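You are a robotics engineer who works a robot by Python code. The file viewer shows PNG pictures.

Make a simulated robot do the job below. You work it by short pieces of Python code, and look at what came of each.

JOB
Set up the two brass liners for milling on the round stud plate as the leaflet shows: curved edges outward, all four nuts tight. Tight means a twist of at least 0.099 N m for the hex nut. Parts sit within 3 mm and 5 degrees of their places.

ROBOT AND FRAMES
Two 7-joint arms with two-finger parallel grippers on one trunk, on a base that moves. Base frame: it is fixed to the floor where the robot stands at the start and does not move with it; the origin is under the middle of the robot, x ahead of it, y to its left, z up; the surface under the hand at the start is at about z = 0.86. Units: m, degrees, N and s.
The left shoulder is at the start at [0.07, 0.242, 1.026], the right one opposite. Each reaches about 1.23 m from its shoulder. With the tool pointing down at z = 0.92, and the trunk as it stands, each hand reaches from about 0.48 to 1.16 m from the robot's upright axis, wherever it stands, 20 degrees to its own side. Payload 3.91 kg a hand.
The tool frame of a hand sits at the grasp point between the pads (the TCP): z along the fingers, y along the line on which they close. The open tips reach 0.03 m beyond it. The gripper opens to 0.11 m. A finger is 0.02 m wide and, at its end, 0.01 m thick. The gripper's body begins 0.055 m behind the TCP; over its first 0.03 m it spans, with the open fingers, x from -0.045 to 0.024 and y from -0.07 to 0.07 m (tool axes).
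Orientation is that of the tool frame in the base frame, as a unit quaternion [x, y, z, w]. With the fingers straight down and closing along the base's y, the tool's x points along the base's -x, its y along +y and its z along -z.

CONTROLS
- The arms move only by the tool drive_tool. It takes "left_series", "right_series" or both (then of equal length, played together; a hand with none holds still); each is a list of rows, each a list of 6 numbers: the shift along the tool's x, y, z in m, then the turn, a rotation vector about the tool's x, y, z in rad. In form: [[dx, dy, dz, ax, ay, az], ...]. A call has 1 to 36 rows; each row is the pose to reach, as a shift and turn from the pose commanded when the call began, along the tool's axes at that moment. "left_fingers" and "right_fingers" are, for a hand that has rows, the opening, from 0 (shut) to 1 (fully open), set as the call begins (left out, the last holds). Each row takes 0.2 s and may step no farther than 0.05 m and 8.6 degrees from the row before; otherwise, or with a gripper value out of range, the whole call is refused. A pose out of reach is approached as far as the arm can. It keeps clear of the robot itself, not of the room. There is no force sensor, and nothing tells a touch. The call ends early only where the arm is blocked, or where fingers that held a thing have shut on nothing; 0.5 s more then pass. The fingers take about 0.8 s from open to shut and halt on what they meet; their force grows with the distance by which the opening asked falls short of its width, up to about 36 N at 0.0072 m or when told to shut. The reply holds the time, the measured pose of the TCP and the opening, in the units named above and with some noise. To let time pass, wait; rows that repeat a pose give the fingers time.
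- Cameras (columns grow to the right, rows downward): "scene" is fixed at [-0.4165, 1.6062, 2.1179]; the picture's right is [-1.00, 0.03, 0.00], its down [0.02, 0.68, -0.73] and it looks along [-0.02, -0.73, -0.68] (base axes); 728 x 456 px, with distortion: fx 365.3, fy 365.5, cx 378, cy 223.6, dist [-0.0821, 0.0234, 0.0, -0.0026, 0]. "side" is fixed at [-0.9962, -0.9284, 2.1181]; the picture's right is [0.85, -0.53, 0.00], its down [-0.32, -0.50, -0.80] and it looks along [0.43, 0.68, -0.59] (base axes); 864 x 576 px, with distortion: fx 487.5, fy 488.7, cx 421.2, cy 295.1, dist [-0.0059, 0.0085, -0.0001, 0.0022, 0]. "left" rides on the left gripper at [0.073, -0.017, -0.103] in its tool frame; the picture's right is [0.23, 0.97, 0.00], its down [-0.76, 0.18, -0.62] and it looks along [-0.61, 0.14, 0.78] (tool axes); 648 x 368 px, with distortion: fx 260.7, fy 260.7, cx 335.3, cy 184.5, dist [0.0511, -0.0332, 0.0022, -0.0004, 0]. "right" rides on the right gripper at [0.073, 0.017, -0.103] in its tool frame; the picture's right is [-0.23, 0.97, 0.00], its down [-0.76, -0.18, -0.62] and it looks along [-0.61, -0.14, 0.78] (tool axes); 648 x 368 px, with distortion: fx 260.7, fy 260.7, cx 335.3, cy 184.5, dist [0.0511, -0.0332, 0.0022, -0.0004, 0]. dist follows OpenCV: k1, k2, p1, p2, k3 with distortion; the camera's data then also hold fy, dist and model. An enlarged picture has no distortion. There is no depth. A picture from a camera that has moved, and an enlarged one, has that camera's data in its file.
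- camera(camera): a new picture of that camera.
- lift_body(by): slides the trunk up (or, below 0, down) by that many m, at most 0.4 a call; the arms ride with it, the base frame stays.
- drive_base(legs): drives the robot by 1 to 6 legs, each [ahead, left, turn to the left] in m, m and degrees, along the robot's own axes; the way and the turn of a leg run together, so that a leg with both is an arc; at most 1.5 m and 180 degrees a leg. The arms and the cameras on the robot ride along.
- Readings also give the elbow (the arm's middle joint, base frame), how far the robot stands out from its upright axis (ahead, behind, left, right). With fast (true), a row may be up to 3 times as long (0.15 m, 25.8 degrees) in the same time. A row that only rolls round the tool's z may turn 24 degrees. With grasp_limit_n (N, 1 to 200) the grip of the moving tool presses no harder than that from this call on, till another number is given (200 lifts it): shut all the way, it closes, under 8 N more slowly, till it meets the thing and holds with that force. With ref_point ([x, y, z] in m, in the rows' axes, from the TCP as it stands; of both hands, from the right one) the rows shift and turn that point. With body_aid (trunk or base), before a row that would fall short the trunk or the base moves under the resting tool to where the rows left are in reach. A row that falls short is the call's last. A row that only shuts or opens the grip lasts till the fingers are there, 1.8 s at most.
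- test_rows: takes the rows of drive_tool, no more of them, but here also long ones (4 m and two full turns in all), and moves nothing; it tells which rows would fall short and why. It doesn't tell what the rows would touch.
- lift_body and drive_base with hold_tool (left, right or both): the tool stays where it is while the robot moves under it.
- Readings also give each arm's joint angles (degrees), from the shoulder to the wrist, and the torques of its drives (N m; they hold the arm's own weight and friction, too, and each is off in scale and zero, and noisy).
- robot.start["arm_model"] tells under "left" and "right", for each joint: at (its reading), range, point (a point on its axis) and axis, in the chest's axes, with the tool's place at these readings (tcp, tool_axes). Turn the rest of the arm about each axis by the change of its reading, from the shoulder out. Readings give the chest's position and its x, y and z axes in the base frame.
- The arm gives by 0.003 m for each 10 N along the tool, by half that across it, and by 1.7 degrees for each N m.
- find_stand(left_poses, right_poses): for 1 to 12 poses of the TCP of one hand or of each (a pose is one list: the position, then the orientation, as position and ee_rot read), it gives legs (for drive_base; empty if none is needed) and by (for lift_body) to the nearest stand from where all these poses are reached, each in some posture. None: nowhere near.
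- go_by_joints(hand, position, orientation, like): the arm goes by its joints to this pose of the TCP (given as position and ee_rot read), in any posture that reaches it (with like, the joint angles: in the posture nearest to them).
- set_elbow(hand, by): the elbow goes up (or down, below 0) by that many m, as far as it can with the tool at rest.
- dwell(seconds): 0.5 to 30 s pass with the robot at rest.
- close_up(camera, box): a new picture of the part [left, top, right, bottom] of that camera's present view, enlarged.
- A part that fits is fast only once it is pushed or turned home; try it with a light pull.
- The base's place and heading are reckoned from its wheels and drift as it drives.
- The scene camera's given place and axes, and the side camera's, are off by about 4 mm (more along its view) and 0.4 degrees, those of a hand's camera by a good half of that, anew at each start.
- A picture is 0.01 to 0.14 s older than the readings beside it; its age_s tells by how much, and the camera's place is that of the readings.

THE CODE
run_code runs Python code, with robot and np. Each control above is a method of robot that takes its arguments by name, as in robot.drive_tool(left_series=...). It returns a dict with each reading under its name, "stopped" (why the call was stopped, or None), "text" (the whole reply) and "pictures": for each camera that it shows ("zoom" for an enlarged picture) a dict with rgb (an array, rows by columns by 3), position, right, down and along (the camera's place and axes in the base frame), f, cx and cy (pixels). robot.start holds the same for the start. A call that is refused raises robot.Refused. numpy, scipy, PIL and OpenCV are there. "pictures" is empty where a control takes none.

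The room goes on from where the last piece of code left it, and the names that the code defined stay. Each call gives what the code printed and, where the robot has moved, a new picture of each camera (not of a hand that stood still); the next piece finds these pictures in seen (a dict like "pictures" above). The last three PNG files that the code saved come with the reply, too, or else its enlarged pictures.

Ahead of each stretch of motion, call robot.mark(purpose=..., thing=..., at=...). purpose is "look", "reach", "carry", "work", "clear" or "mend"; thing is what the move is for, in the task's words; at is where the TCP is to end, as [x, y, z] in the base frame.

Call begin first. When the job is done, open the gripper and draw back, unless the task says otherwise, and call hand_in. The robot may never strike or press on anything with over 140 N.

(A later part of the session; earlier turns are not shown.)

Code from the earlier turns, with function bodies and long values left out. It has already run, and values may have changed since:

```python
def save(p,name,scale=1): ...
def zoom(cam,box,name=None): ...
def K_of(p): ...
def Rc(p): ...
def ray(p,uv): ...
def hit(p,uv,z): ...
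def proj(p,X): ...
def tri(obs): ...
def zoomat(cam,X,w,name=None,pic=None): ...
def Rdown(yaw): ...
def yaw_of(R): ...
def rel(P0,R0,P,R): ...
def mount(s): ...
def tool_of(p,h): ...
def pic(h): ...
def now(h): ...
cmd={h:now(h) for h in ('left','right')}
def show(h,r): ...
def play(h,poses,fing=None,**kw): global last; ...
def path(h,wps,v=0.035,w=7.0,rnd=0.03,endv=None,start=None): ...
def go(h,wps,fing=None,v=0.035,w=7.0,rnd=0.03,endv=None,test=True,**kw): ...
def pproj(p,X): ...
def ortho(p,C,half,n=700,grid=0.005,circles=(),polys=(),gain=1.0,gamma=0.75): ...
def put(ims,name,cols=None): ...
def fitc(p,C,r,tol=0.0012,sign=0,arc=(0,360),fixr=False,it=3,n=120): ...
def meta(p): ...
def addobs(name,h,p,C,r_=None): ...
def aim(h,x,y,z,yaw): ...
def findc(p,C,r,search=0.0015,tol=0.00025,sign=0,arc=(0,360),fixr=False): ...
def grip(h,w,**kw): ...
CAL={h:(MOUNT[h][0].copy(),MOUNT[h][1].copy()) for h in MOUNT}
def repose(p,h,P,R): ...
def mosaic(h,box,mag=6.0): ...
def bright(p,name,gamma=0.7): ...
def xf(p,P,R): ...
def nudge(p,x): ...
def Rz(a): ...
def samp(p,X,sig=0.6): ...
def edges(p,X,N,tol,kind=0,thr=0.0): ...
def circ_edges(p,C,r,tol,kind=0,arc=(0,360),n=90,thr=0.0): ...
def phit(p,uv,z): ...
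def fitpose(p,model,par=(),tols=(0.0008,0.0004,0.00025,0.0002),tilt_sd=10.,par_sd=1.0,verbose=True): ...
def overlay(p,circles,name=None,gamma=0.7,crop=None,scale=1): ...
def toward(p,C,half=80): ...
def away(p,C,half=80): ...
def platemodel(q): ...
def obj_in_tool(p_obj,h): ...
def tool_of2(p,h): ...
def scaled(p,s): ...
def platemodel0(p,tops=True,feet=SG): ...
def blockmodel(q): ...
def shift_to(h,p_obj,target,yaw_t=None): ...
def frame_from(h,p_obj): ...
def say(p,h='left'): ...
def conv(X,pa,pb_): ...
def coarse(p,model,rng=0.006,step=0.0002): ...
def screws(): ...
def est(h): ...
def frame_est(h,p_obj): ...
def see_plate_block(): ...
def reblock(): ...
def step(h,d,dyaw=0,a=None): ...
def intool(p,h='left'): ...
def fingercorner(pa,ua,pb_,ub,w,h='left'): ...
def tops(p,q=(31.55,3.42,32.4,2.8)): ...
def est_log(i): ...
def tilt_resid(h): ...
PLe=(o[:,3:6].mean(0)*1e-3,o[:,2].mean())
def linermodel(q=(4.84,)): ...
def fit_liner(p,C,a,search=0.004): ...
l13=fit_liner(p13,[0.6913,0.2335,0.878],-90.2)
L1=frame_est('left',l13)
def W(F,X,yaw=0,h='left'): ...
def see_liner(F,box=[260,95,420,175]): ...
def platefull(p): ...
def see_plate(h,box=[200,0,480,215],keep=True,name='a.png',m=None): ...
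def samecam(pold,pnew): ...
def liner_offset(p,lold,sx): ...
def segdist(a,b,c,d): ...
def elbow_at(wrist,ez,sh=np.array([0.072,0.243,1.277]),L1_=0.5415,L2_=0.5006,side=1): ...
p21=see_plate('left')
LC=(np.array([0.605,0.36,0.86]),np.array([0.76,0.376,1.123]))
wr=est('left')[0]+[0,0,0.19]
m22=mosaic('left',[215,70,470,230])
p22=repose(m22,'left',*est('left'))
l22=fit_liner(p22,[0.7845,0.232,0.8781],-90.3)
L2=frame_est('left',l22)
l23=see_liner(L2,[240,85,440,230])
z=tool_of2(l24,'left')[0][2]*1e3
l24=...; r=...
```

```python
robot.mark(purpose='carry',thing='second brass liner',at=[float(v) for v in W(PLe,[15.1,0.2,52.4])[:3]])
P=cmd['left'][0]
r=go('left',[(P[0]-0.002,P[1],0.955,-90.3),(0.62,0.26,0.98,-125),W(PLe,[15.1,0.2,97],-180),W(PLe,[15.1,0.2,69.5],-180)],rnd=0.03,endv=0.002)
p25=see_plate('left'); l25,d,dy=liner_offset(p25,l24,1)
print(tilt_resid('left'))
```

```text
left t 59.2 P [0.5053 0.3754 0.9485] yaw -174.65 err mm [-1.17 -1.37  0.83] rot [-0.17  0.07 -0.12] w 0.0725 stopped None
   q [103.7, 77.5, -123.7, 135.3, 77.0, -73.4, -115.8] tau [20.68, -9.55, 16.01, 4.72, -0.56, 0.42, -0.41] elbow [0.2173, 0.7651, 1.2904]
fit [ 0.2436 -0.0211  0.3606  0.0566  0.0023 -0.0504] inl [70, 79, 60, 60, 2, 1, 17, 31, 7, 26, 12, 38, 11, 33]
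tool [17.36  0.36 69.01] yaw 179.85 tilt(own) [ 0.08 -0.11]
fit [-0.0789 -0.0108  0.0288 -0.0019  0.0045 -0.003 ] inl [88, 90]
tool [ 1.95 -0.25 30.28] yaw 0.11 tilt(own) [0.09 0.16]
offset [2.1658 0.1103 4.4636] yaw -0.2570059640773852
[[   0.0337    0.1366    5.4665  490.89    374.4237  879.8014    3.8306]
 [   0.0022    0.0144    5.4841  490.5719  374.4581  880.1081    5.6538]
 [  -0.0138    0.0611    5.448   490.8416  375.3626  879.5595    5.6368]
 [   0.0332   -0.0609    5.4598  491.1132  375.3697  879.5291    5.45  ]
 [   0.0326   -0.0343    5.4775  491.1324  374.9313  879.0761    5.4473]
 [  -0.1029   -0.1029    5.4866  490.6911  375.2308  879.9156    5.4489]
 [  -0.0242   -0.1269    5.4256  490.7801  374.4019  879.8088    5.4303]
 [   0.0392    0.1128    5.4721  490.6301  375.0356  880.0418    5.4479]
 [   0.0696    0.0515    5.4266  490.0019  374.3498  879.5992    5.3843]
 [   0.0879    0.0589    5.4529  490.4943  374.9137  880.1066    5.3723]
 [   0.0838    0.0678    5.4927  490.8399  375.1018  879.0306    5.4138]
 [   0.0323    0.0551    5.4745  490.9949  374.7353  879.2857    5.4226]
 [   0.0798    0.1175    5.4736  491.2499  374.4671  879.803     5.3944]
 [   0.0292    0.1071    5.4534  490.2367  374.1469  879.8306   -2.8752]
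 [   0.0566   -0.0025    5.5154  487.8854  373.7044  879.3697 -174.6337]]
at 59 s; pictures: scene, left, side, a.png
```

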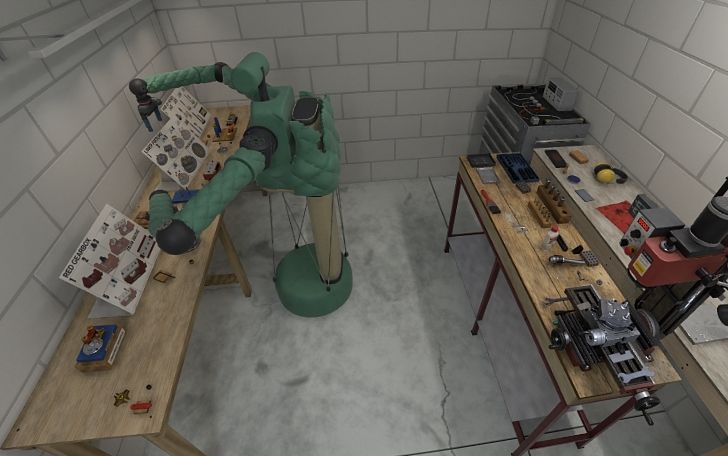

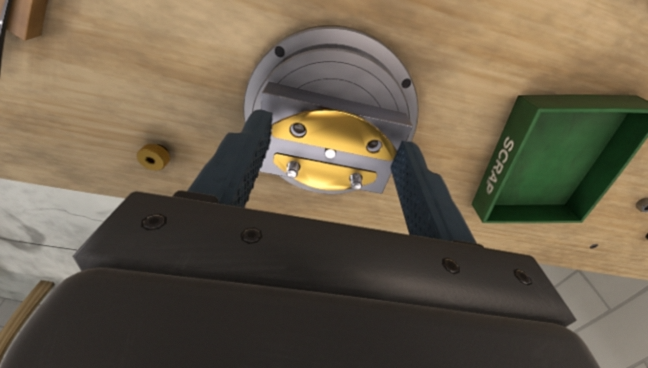

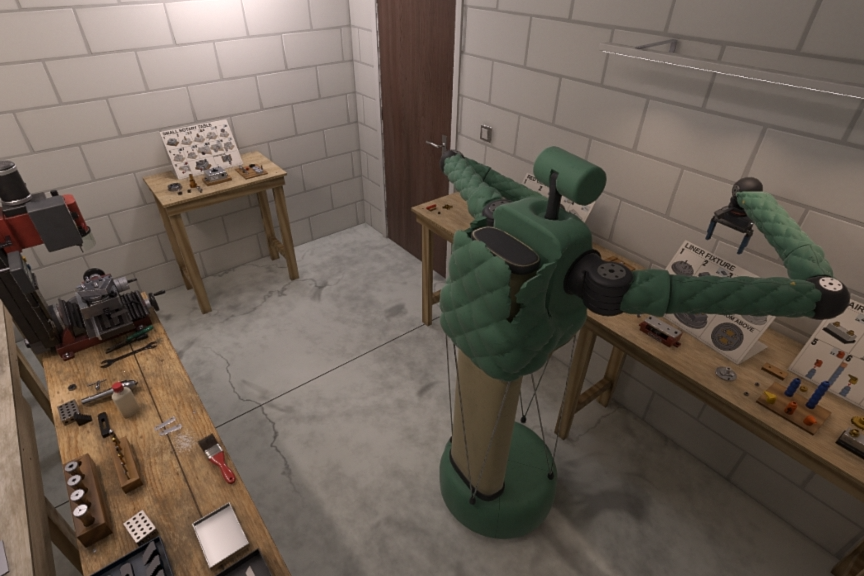

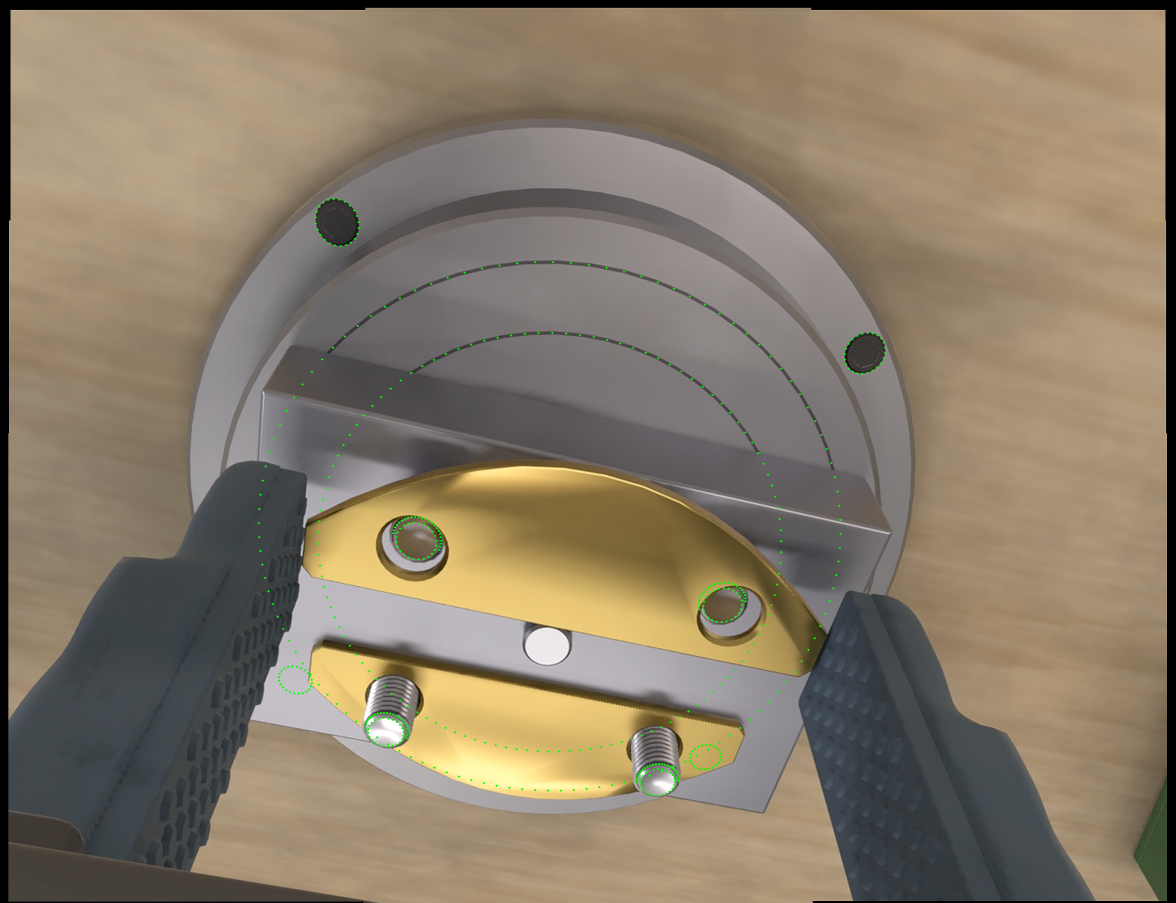

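```python
CAL['left']=(CAL['left'][0]+[0.0014,-0.0002,0],CAL['left'][1])
o=tilt_resid('left'); PLe=(o[:,3:6].mean(0)*1e-3,o[:,2].mean()); print(PLe,o[-1])
r=go('left',[step('left',[-d[0],-d[1],-1.5],0.2),step('left',[-d[0],-d[1],-4.5],0.2)],v=0.002,rnd=0.001)
p26=see_plate('left'); l26,d,dy=liner_offset(p26,l25,1)
```

```text
(array([0.4894, 0.3744, 0.8797]), np.float64(5.467279009994254)) [   0.0566   -0.0025    5.5154  489.2606  374.0345  879.3668 -174.6337]
left t 60.1 P [0.5034 0.3755 0.9454] yaw -174.18 err mm [-0.93 -0.96  2.28] rot [-0.18  0.19  0.15] w 0.0725 stopped None
   q [103.3, 77.6, -123.8, 135.4, 76.5, -73.1, -115.1] tau [20.59, -9.34, 15.96, 5.08, -0.56, 0.52, -0.46] elbow [0.2197, 0.7632, 1.2918]
fit [-0.1433 -0.1085  0.0285  0.0077  0.0681  0.0335] inl [71, 82, 60, 60, 6, 1, 9, 19, 8, 20, 13, 39, 12, 32]
tool [13.39  0.25 65.45] yaw -179.60 tilt(own) [ 0.18 -0.29]
fit [-0.0973 -0.0017 -0.0013 -0.001   0.0045  0.0066] inl [86, 85]
tool [ 3.36 -0.05 30.27] yaw 0.11 tilt(own) [0.09 0.16]
offset [-0.5039  0.1594  0.896 ] yaw 0.2842401004358177
at 60 s; pictures: scene, left, side, a.png
```

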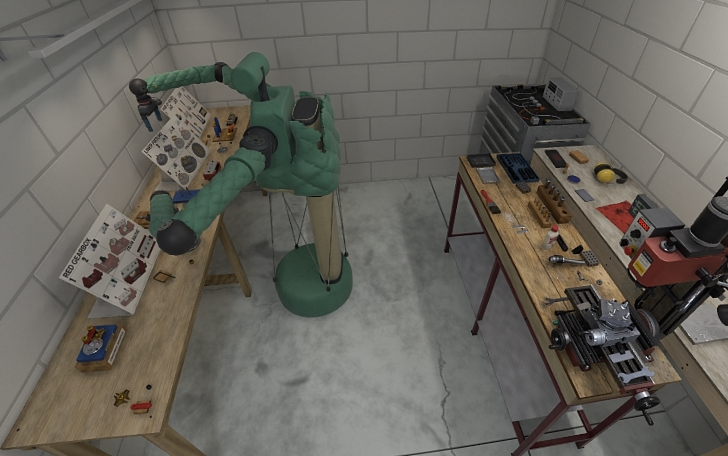

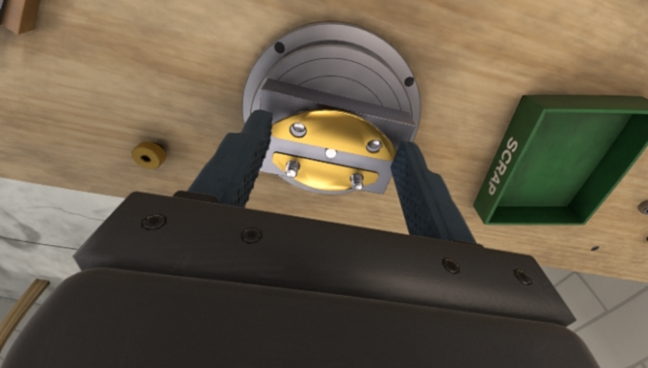

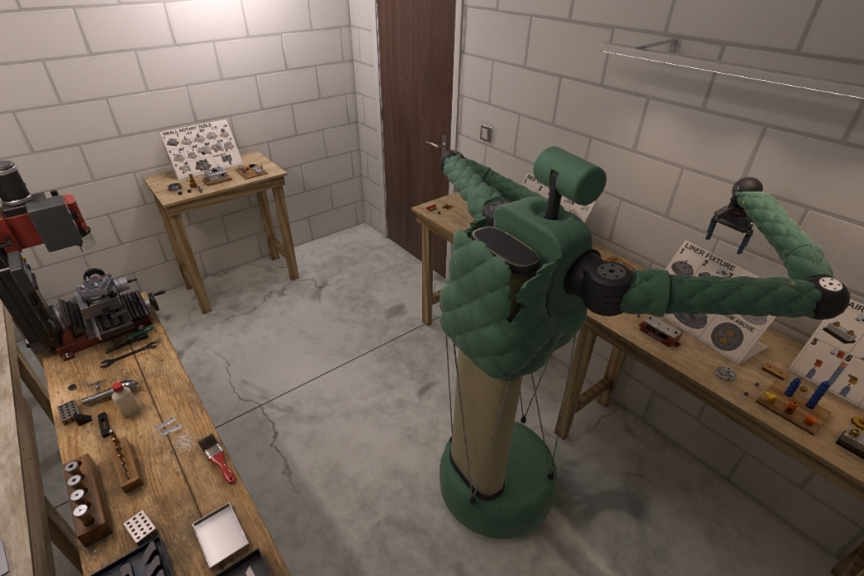

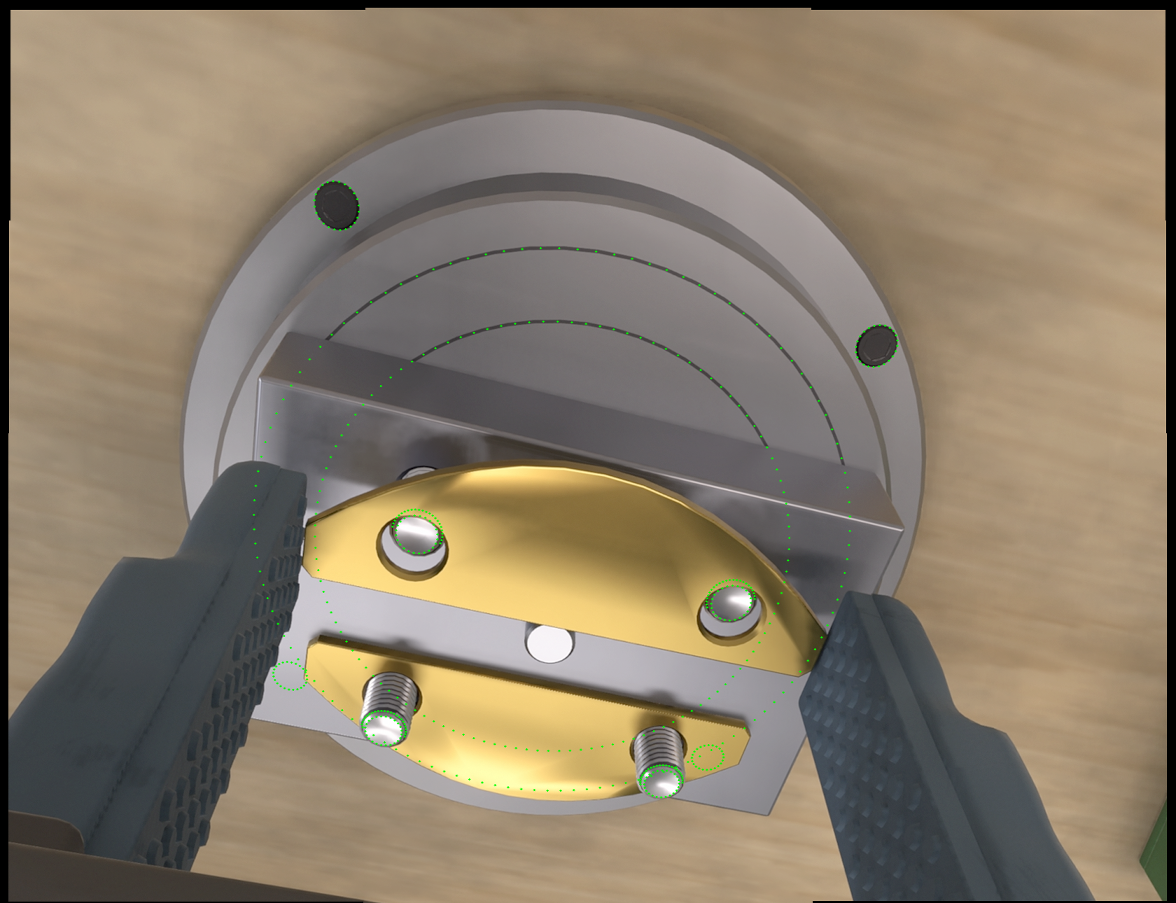

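```python
r=go('left',[step('left',[0.4,-0.15,-0.8],-0.1),step('left',[0.4,-0.15,-4.3],-0.1)],v=0.0015,rnd=0.0005)
p27=see_plate('left'); l27,d,dy=liner_offset(p27,l26,1)
if np.hypot(*d[:2])<0.55 and d[2]<-2.8:
    r=go('left',[step('left',[-d[0]*0.7,-d[1]*0.7,-2]),step('left',[-d[0]*0.7,-d[1]*0.7,-11.9-d[2]])],v=0.003,endv=0.002)
    p27=see_plate('left'); l27,d,dy=liner_offset(p27,l27,1)
```

```text
left t 61.1 P [0.5027 0.3761 0.9396] yaw -174.22 err mm [-2.03 -0.21  0.78] rot [-0.24  0.17  0.21] w 0.0725 stopped None
   q [99.6, 77.6, -120.6, 135.0, 75.8, -73.4, -115.2] tau [21.54, -7.26, 15.97, 5.3, -0.6, 0.5, -0.34] elbow [0.2172, 0.7624, 1.2843]
fit [ 0.3185  0.0473  0.5591  0.0844 -0.0125 -0.0034] inl [66, 83, 60, 60, 6, 0, 14, 28, 11, 37, 12, 38, 8, 38]
tool [14.22 -0.11 60.66] yaw -179.66 tilt(own) [ 0.14 -0.2 ]
fit [ 0.0576 -0.0025 -0.0034 -0.0006 -0.005   0.0346] inl [90, 90]
tool [ 3.31 -0.05 30.27] yaw 0.15 tilt(own) [0.09 0.16]
offset [ 0.3298 -0.1761 -3.8935] yaw 0.19245968269444688
left t 62.0 P [0.504  0.376  0.9325] yaw -174.23 err mm [-0.5  -0.41  1.7 ] rot [-0.25  0.17  0.2 ] w 0.0725 stopped None
   q [98.8, 77.4, -120.9, 134.8, 75.0, -72.7, -115.0] tau [21.5, -6.2, 15.87, 5.44, -0.51, 0.36, -0.52] elbow [0.2191, 0.7633, 1.2805]
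fit [ 0.1121  0.0521  0.0976  0.076  -0.1159  0.0474] inl [76, 91, 60, 60, 2, 5, 12, 32, 11, 39, 13, 39, 8, 38]
tool [13.89 -0.27 53.02] yaw -179.61 tilt(own) [ 0.15 -0.1 ]
fit [-0.0913 -0.0981  0.007  -0.0011 -0.0003 -0.0273] inl [59, 59]
tool [ 3.32 -0.05 30.28] yaw 0.12 tilt(own) [0.09 0.16]
offset [  0.0654  -0.3375 -11.5278] yaw 0.26465165036457367
at 62 s; pictures: scene, left, side, a.png
```

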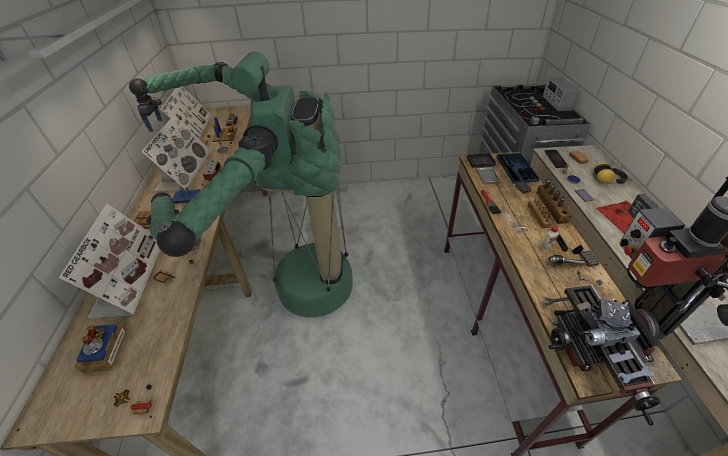

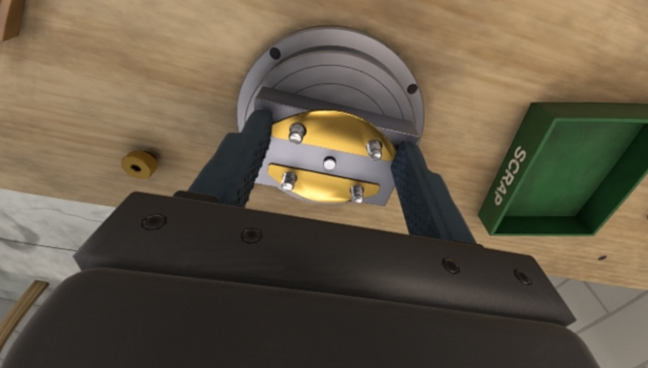

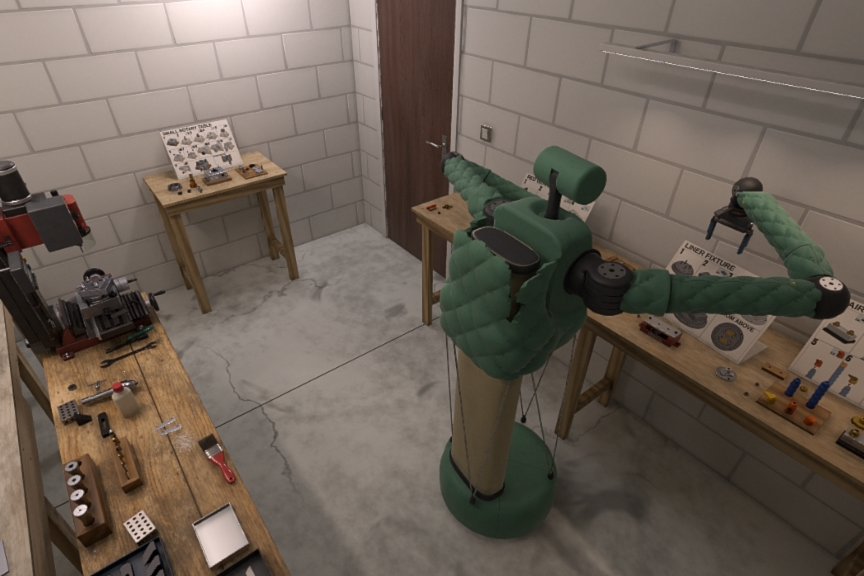

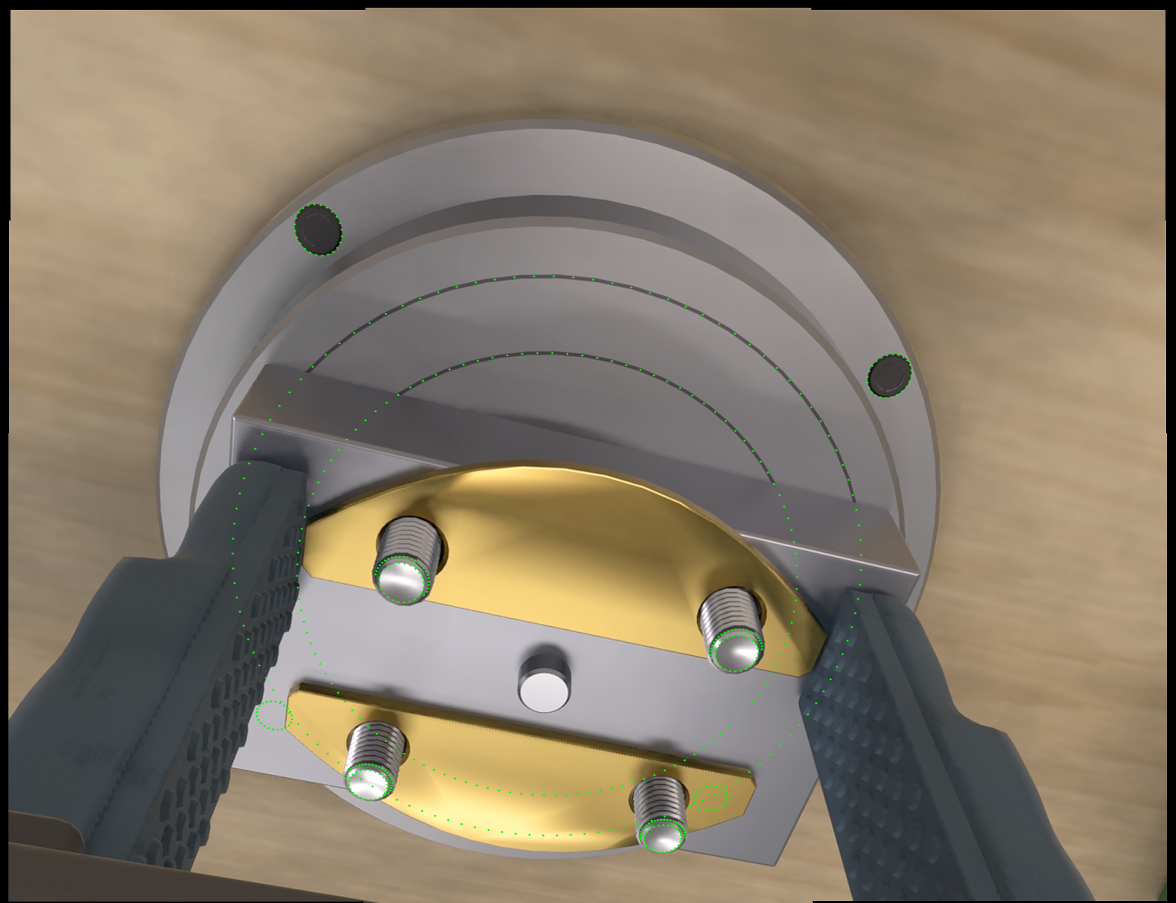

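```python
ims=[]
for p,uvs in ((l22,[(568,531),(899,598)]),(l23,[(244,588),(631,661)])):
    for uv in uvs:
        C=phit(p,uv,-0.0006); Co,ro,q=fitc(p,C,0.0086,0.0006); Ci,ri,q2=fitc(p,C,0.0045,0.0005); print(Co*1e3,ro*1e3,q,Ci*1e3,ri*1e3,q2)
        ims.append(ortho(p,Co,0.012,600,0.002,[(Co[0],Co[1],ro),(Ci[0],Ci[1],ri)]))
put(ims,'a.png',2)
print(l22['position'],l23['position'])
```

```text
[ 41.4177 -27.4981  -0.6   ] 8.63416411551204 0.9916666666666667 [ 41.0282 -27.5137  -0.6   ] 4.313060505510921 0.7083333333333334
[41.0935 16.3402 -0.6   ] 8.976141292075415 0.725 [41.0861 16.3227 -0.6   ] 4.299382951217244 0.8
[ 41.3528 -27.421   -0.6   ] 8.620293635260436 0.9916666666666667 [ 40.9325 -27.3891  -0.6   ] 4.276314773953157 0.8
[41.3767 16.5633 -0.6   ] 8.619710368515356 0.9916666666666667 [40.9503 16.4444 -0.6   ] 4.269466221220983 0.8333333333333334
[-0.0685 -0.0325  0.1658] [-0.0704 -0.0163  0.1337]
at 62 s; pictures: a.png
```

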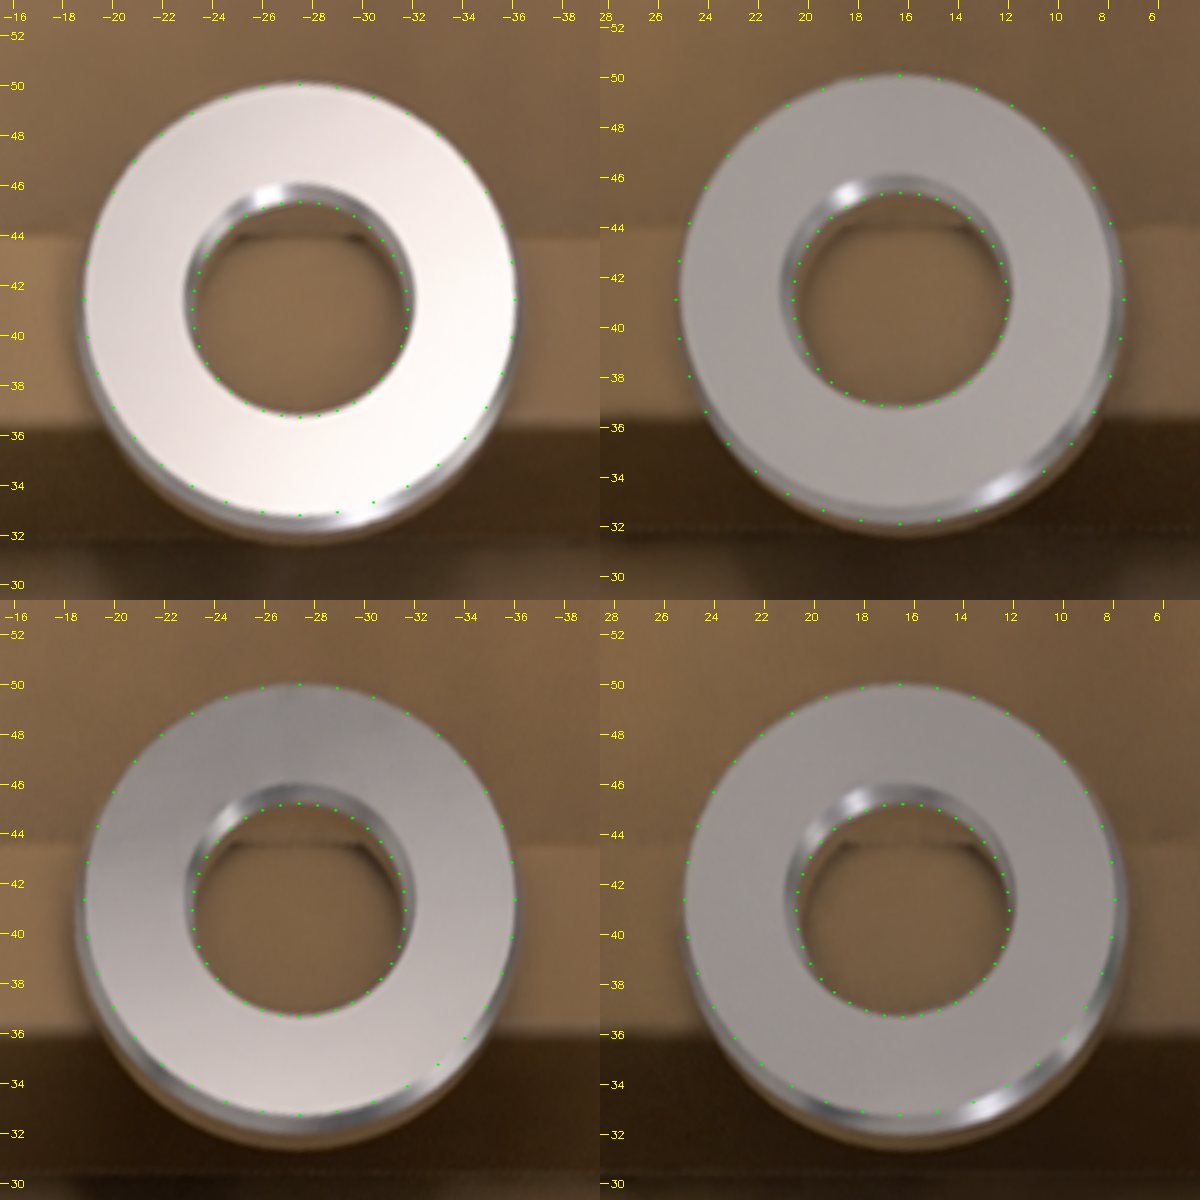

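```python
def washermodel(p):
    Z=np.zeros(3); z=np.array([0,0,-0.0004])
    return [(Z,0.00861,0,(0,360),120),(Z,0.00465,0,(0,360),90),(z,0.00425,0,away(p,Z,70),30),(z,0.0090,0,toward(p,Z,60),40)]
def fit_washer(p,C=None,a=0,search=0.004,h='left'):
    q=p if C is None else xf(p,C,Rz(a)); md=washermodel(q)
    q,_=fitpose(coarse(q,md,search,0.0001),lambda _:md,tols=(0.00025,0.0002,0.00015),tilt_sd=0.02); say(q,h); return q
def toworld(F,X): return F[0]+Rz(F[1]).apply(X)
WS={}
for n,p,F,uv,z in (('W1',l22,L2,(568,531),-0.0006),('W2',l22,L2,(899,598),-0.0006),('W4',l22,L2,(554,722),-0.0085),('W3',l13,L1,(560,841),-0.0085),('W4b',l13,L1,(835,996),-0.0085),('W1b',l13,L1,(915,843),-0.0006)):
    C=phit(p,uv,z); q=fit_washer(p,C,0,0.001); C=conv([0,0,0],q,p); WS[n]=toworld(F,C)+[0,0.0014,0]; print(n,C*1e3,WS[n])
F=(np.r_[phit(l13,(560,841),-0.0085)],0); F=(toworld(L1,F[0])+[0,0.0014,0],-90.0); print(F)
robot.mark(purpose='clear',thing='second brass liner',at=[0.504,0.376,0.97])
r=grip('left',0.080)
P=cmd['left'][0]
poses=path('left',[(P[0],P[1],0.975,-174.4),(0.66,0.22,0.965,-108),W(F,[0,0,62]),W(F,[0,0,48])],rnd=0.025,endv=0.003)
print(len(poses),[round(p[0][2],3) for p in poses])
```

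```text
fit [-0.0844 -0.1166 -0.5252 -0.001   0.0012  0.    ] inl [119, 87, 30, 40]
tool [-35.84  12.12  63.46] yaw 0.11 tilt(own) [-0.17  0.16]
W1 [ 41.059  -27.5057  -0.0748] [0.757  0.1914 0.8783]
fit [ 0.2121  0.3049 -0.5844  0.0017  0.001   0.    ] inl [119, 90, 30, 34]
tool [-35.84 -31.71  63.4 ] yaw 0.11 tilt(own) [-0.17  0.16]
W2 [41.0611 16.3212 -0.0156] [0.8008 0.1912 0.8784]
fit [-0.1034 -0.253  -0.3224 -0.0009  0.0011 -0.0002] inl [119, 79, 30, 39]
tool [-73.96   8.18  71.56] yaw 0.11 tilt(own) [-0.17  0.16]
W4 [ 79.1782 -23.5699  -8.1776] [0.7608 0.1533 0.8702]
fit [ 0.4183  0.2074 -0.3344  0.0008  0.0011  0.0001] inl [120, 90, 30, 32]
tool [-65.83 -19.51  76.1 ] yaw 1.31 tilt(own) [ 0.07 -0.17]
W3 [61.0016 19.1346 -8.1656] [0.7101 0.1738 0.8699]
fit [-0.1978 -0.0378 -0.3319 -0.0011  0.0004 -0.0001] inl [115, 83, 28, 36]
tool [-85.52 -70.15  76.1 ] yaw 1.31 tilt(own) [ 0.07 -0.17]
W4b [80.6945 69.7753 -8.1681] [0.7606 0.1539 0.8699]
fit [ 0.4334  0.2809 -0.7114 -0.0006  0.0018  0.0005] inl [120, 89, 30, 36]
tool [-47.26 -66.05  67.82] yaw 1.31 tilt(own) [ 0.07 -0.17]
W1b [42.434  65.6769  0.1114] [0.7567 0.1922 0.8782]
(array([0.7101, 0.174 , 0.8696]), -90.0)
left t 63.0 P [0.5036 0.3754 0.9336] yaw -174.23 err mm [-0.9  -0.97  2.76] rot [0.16 0.12 0.2 ] w 0.0826 stopped None
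   q [98.8, 77.2, -120.9, 134.8, 74.9, -73.0, -114.7] tau [20.72, -7.24, 15.89, 5.57, -0.46, 0.42, -0.39] elbow [0.2224, 0.7639, 1.2843]
16 [np.float64(0.945), np.float64(0.97), np.float64(0.974), np.float64(0.973), np.float64(0.972), np.float64(0.971), np.float64(0.97), np.float64(0.969), np.float64(0.968), np.float64(0.967), np.float64(0.966), np.float64(0.959), np.float64(0.946), np.float64(0.934), np.float64(0.922), np.float64(0.916)]
at 63 s; pictures: scene, left, side
```

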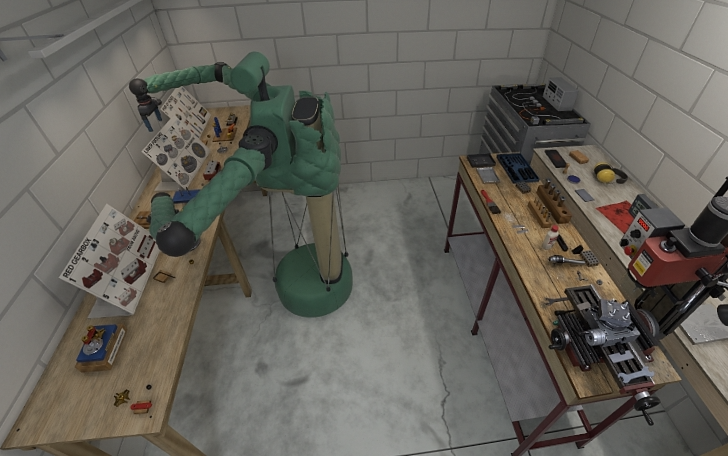

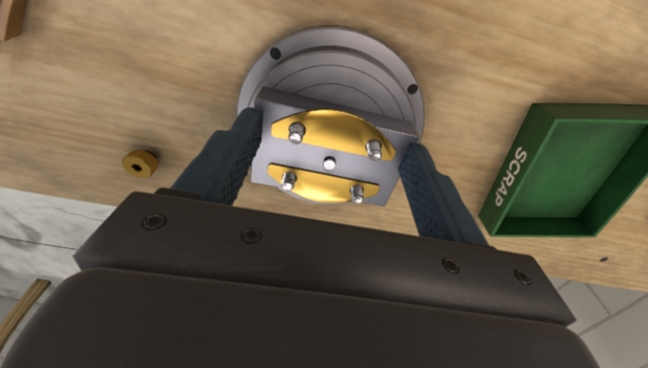

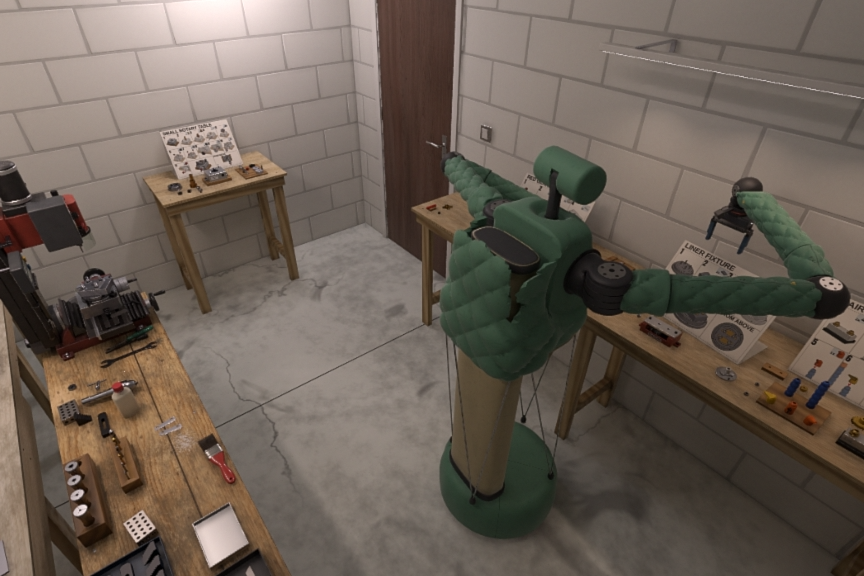

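```python
def at(wp): return [round(float(v),4) for v in wp[:3]]
r=go('left',[(P[0],P[1],0.957,-174.4)],endv=0.012)
p28=see_plate('left',name='b.png')
F=(WS['W3'],-90.2)
robot.mark(purpose='reach',thing='first washer',at=at(W(F,[0,0,30.3])))
r=go('left',[(0.53,0.35,0.972,-163),(0.67,0.21,0.965,-104),W(F,[0.5,0,62]),W(F,[0.5,0,45])],fing=0.028,rnd=0.025,endv=0.003)
def see_washer(F,name='a.png'):
    m=mosaic('left',[280,100,388,175]); q=fit_washer(repose(m,'left',*est('left')),*F)
    if name: overlay(q,washermodel(q),name,scale=1.5)
    return q
w1=see_washer(F)
```

```text
left t 63.9 P [0.5039 0.3769 0.9592] yaw -174.28 err mm [-0.61  0.53  2.23] rot [0.19 0.17 0.12] w 0.0797 stopped None
   q [100.4, 78.3, -119.0, 135.7, 77.5, -75.5, -115.6] tau [20.64, -7.69, 16.3, 4.28, -0.41, 0.42, -0.48] elbow [0.2123, 0.7654, 1.2849]
fit [ 0.186  -0.082   0.1711  0.0307 -0.0494  0.0389] inl [67, 98, 60, 57, 1, 6, 15, 31, 14, 30, 14, 39, 9, 33]
tool [13.51  0.3  79.19] yaw -179.64 tilt(own) [-0.2  -0.14]
left t 67.9 P [0.7116 0.1749 0.9169] yaw -90.44 err mm [0.96 1.43 3.59] rot [ 0.09  0.01 -0.24] w 0.0285 stopped None
   q [92.6, 43.9, -111.8, 110.5, 84.0, -70.5, -22.9] tau [41.33, -3.12, 18.86, 3.31, -0.48, 0.47, -0.42] elbow [0.485, 0.5916, 1.2813]
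fit [-0.4206 -0.0116  0.4086 -0.0002  0.0003 -0.0003] inl [120, 90, 29, 21]
tool [-0.44  1.73 46.66] yaw -0.18 tilt(own) [-0.05  0.17]
at 68 s; pictures: scene, left, side, b.png, a.png
```

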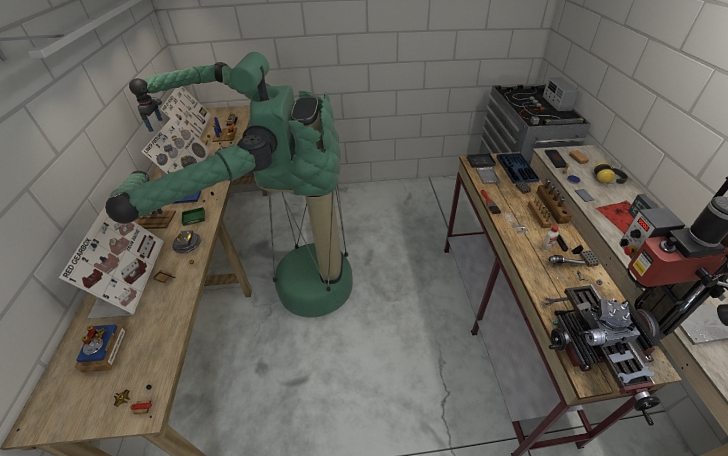

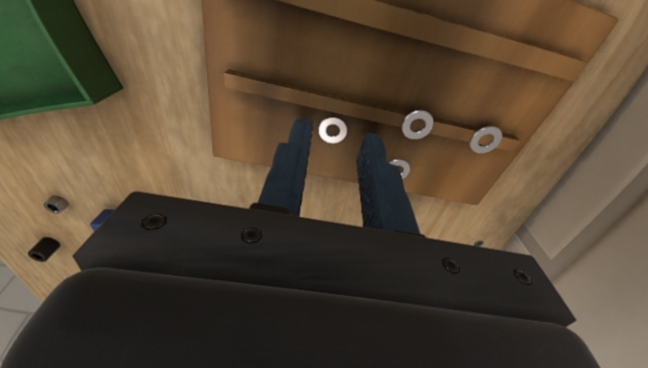

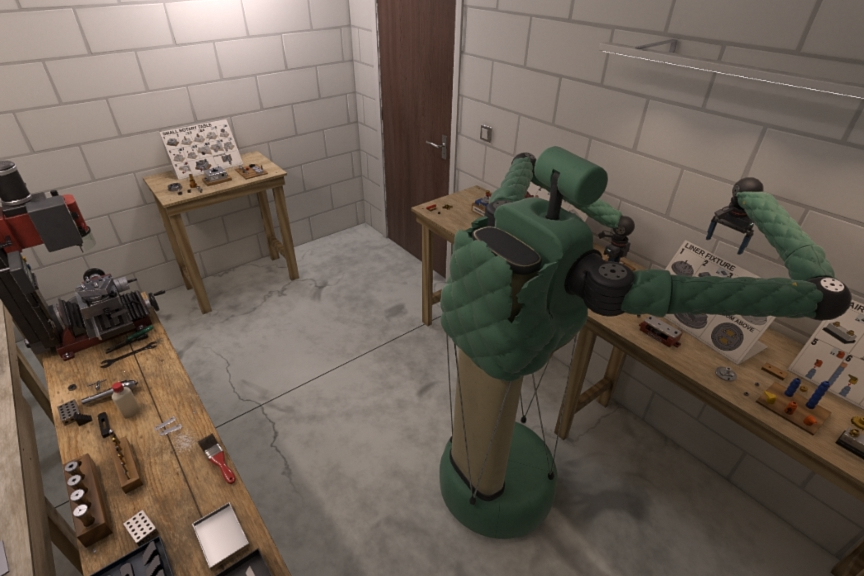

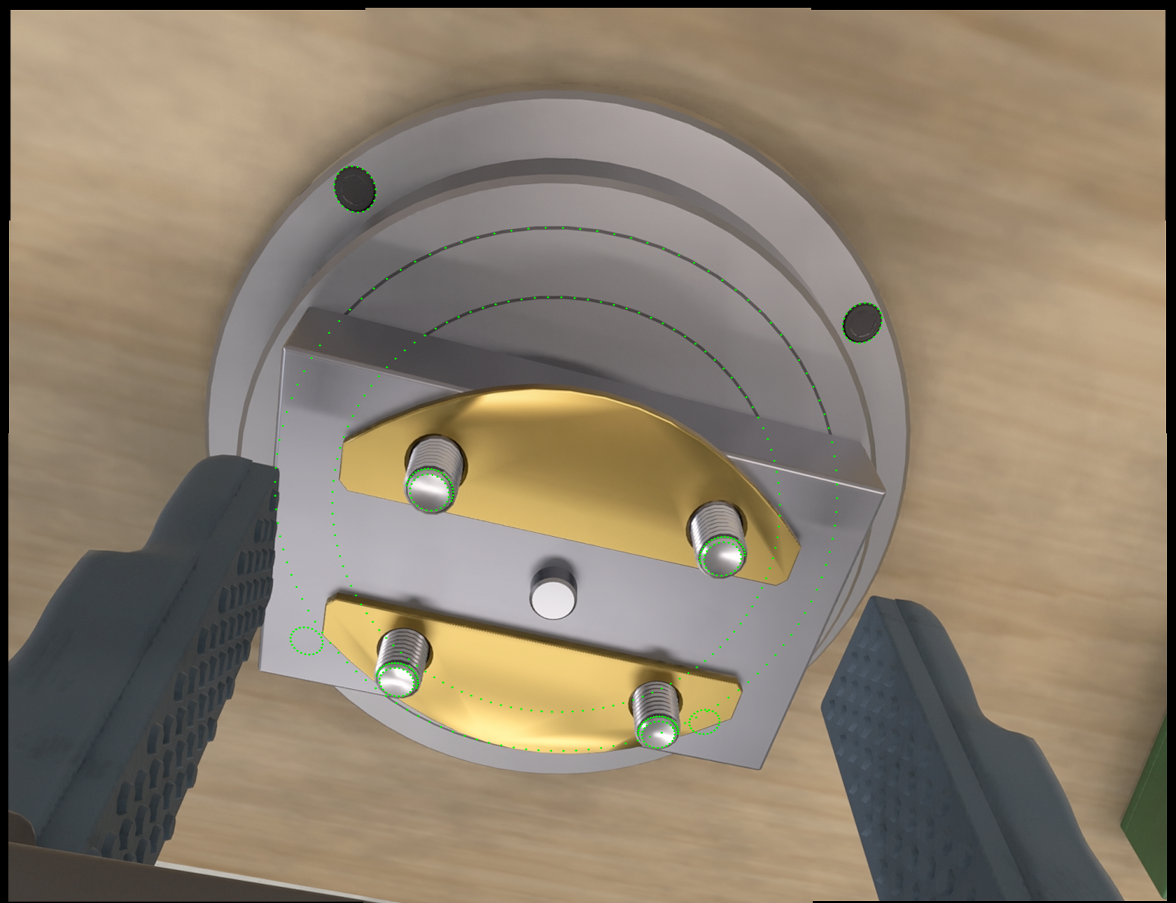

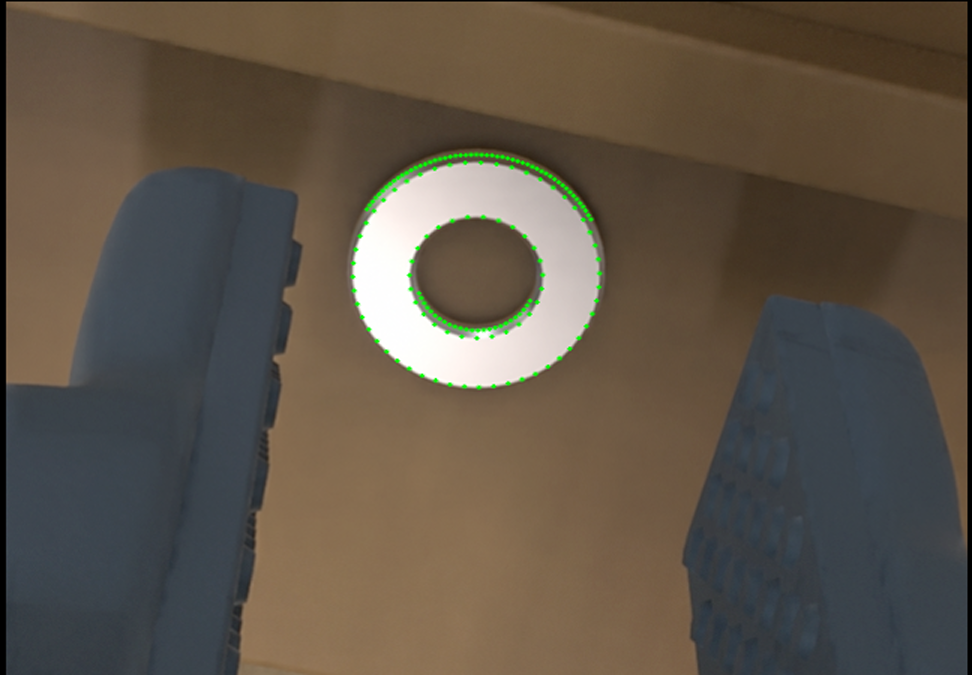

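```python
a1=shift_to('left',w1,[0.0006,0,0.041]); a2=shift_to('left',w1,[0.0006,0,0.0304])
r=go('left',[a1,a2],v=0.006,rnd=0.003,endv=0.0015)
w2=see_washer(F)
```

```text
left t 68.8 P [0.7078 0.1735 0.8999] yaw -90.47 err mm [-1.16  1.04  2.86] rot [ 0.13  0.13 -0.27] w 0.0285 stopped None
   q [91.4, 43.6, -112.0, 110.2, 82.8, -69.8, -22.5] tau [39.99, -3.34, 17.95, 3.24, -0.48, 0.59, -0.42] elbow [0.4875, 0.5876, 1.2724]
fit [-0.292  -0.1417  0.1948  0.0001  0.0006  0.0001] inl [120, 90, 29, 28]
tool [ 0.72 -0.67 30.55] yaw -0.20 tilt(own) [-0.11  0.19]
at 69 s; pictures: scene, left, side, a.png
```

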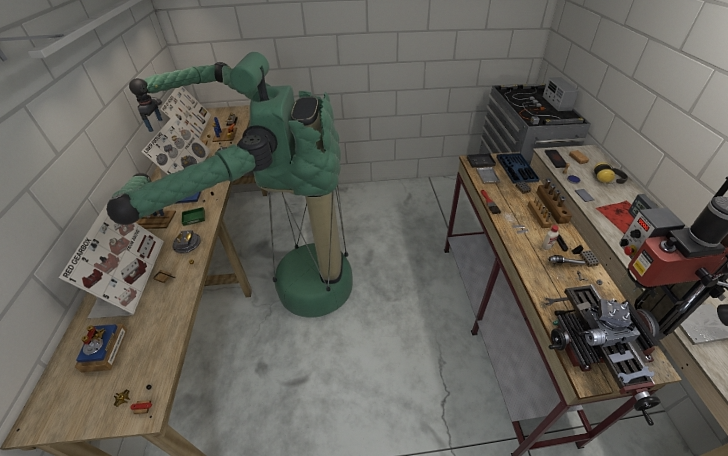

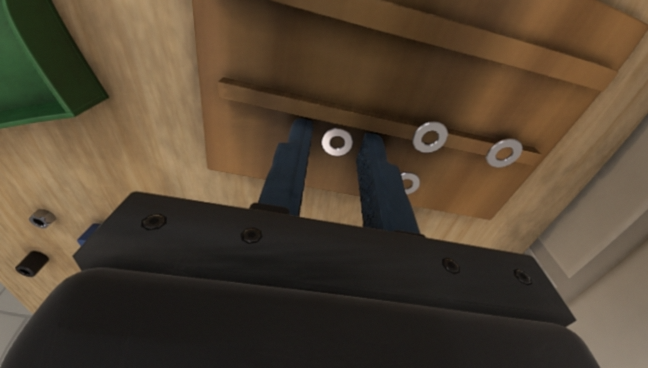

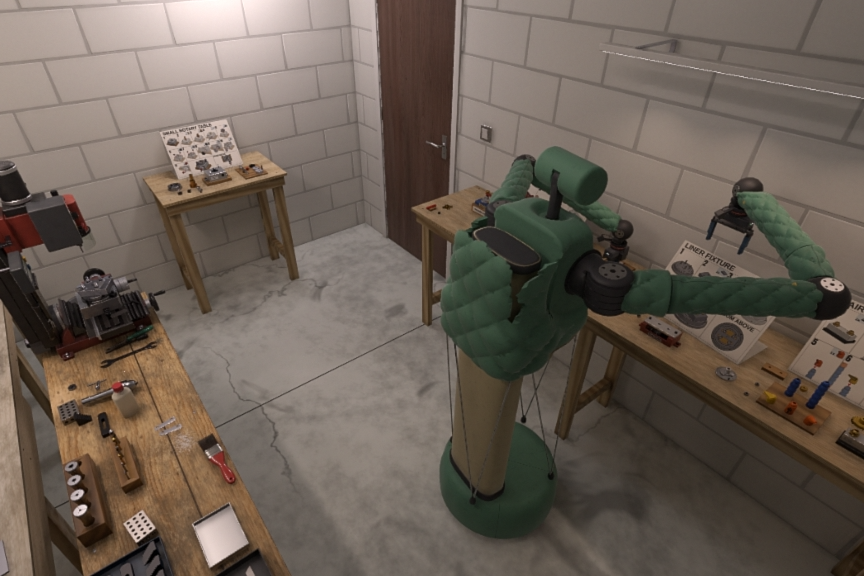

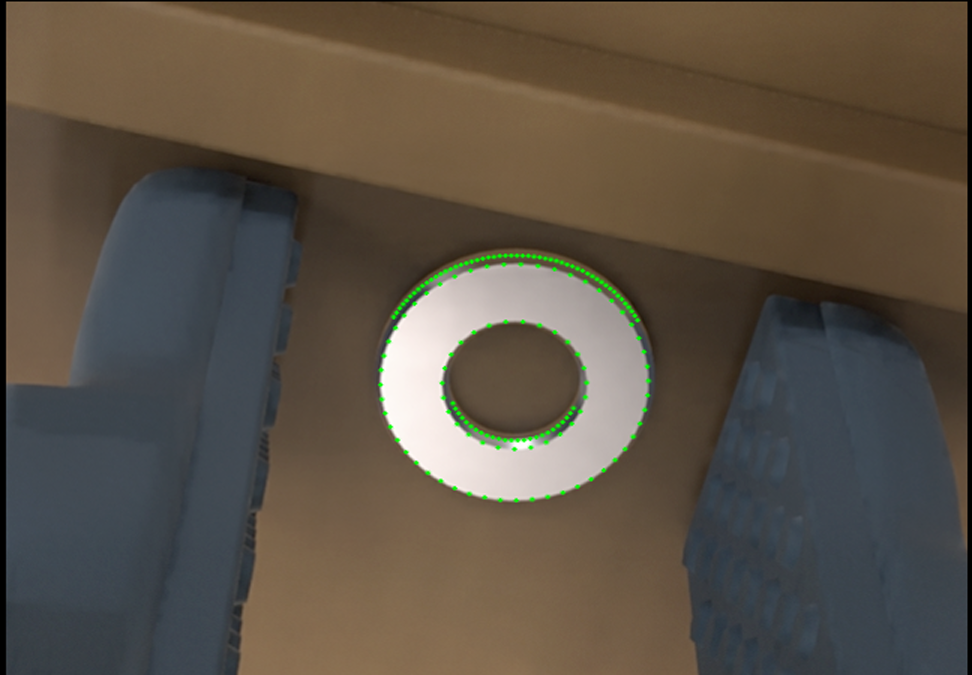

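```python
r=grip('left',0.0,grasp_limit_n=12)
w3=see_washer(F)
```

```text
left t 70.0 P [0.7076 0.1733 0.8999] yaw -90.44 err mm [-1.36  0.8   2.87] rot [ 0.11  0.21 -0.24] w 0.0177 stopped None
   q [92.1, 43.4, -112.9, 110.2, 83.3, -69.3, -22.4] tau [40.45, -3.15, 18.21, 2.5, -0.51, 0.3, -0.44] elbow [0.4848, 0.589, 1.2754]
fit [-0.3419 -0.0589  0.1092  0.0007  0.0008  0.0001] inl [112, 89, 29, 29]
tool [ 1.33  0.16 30.47] yaw -0.18 tilt(own) [-0.19  0.14]
at 70 s; pictures: scene, left, side, a.png
```

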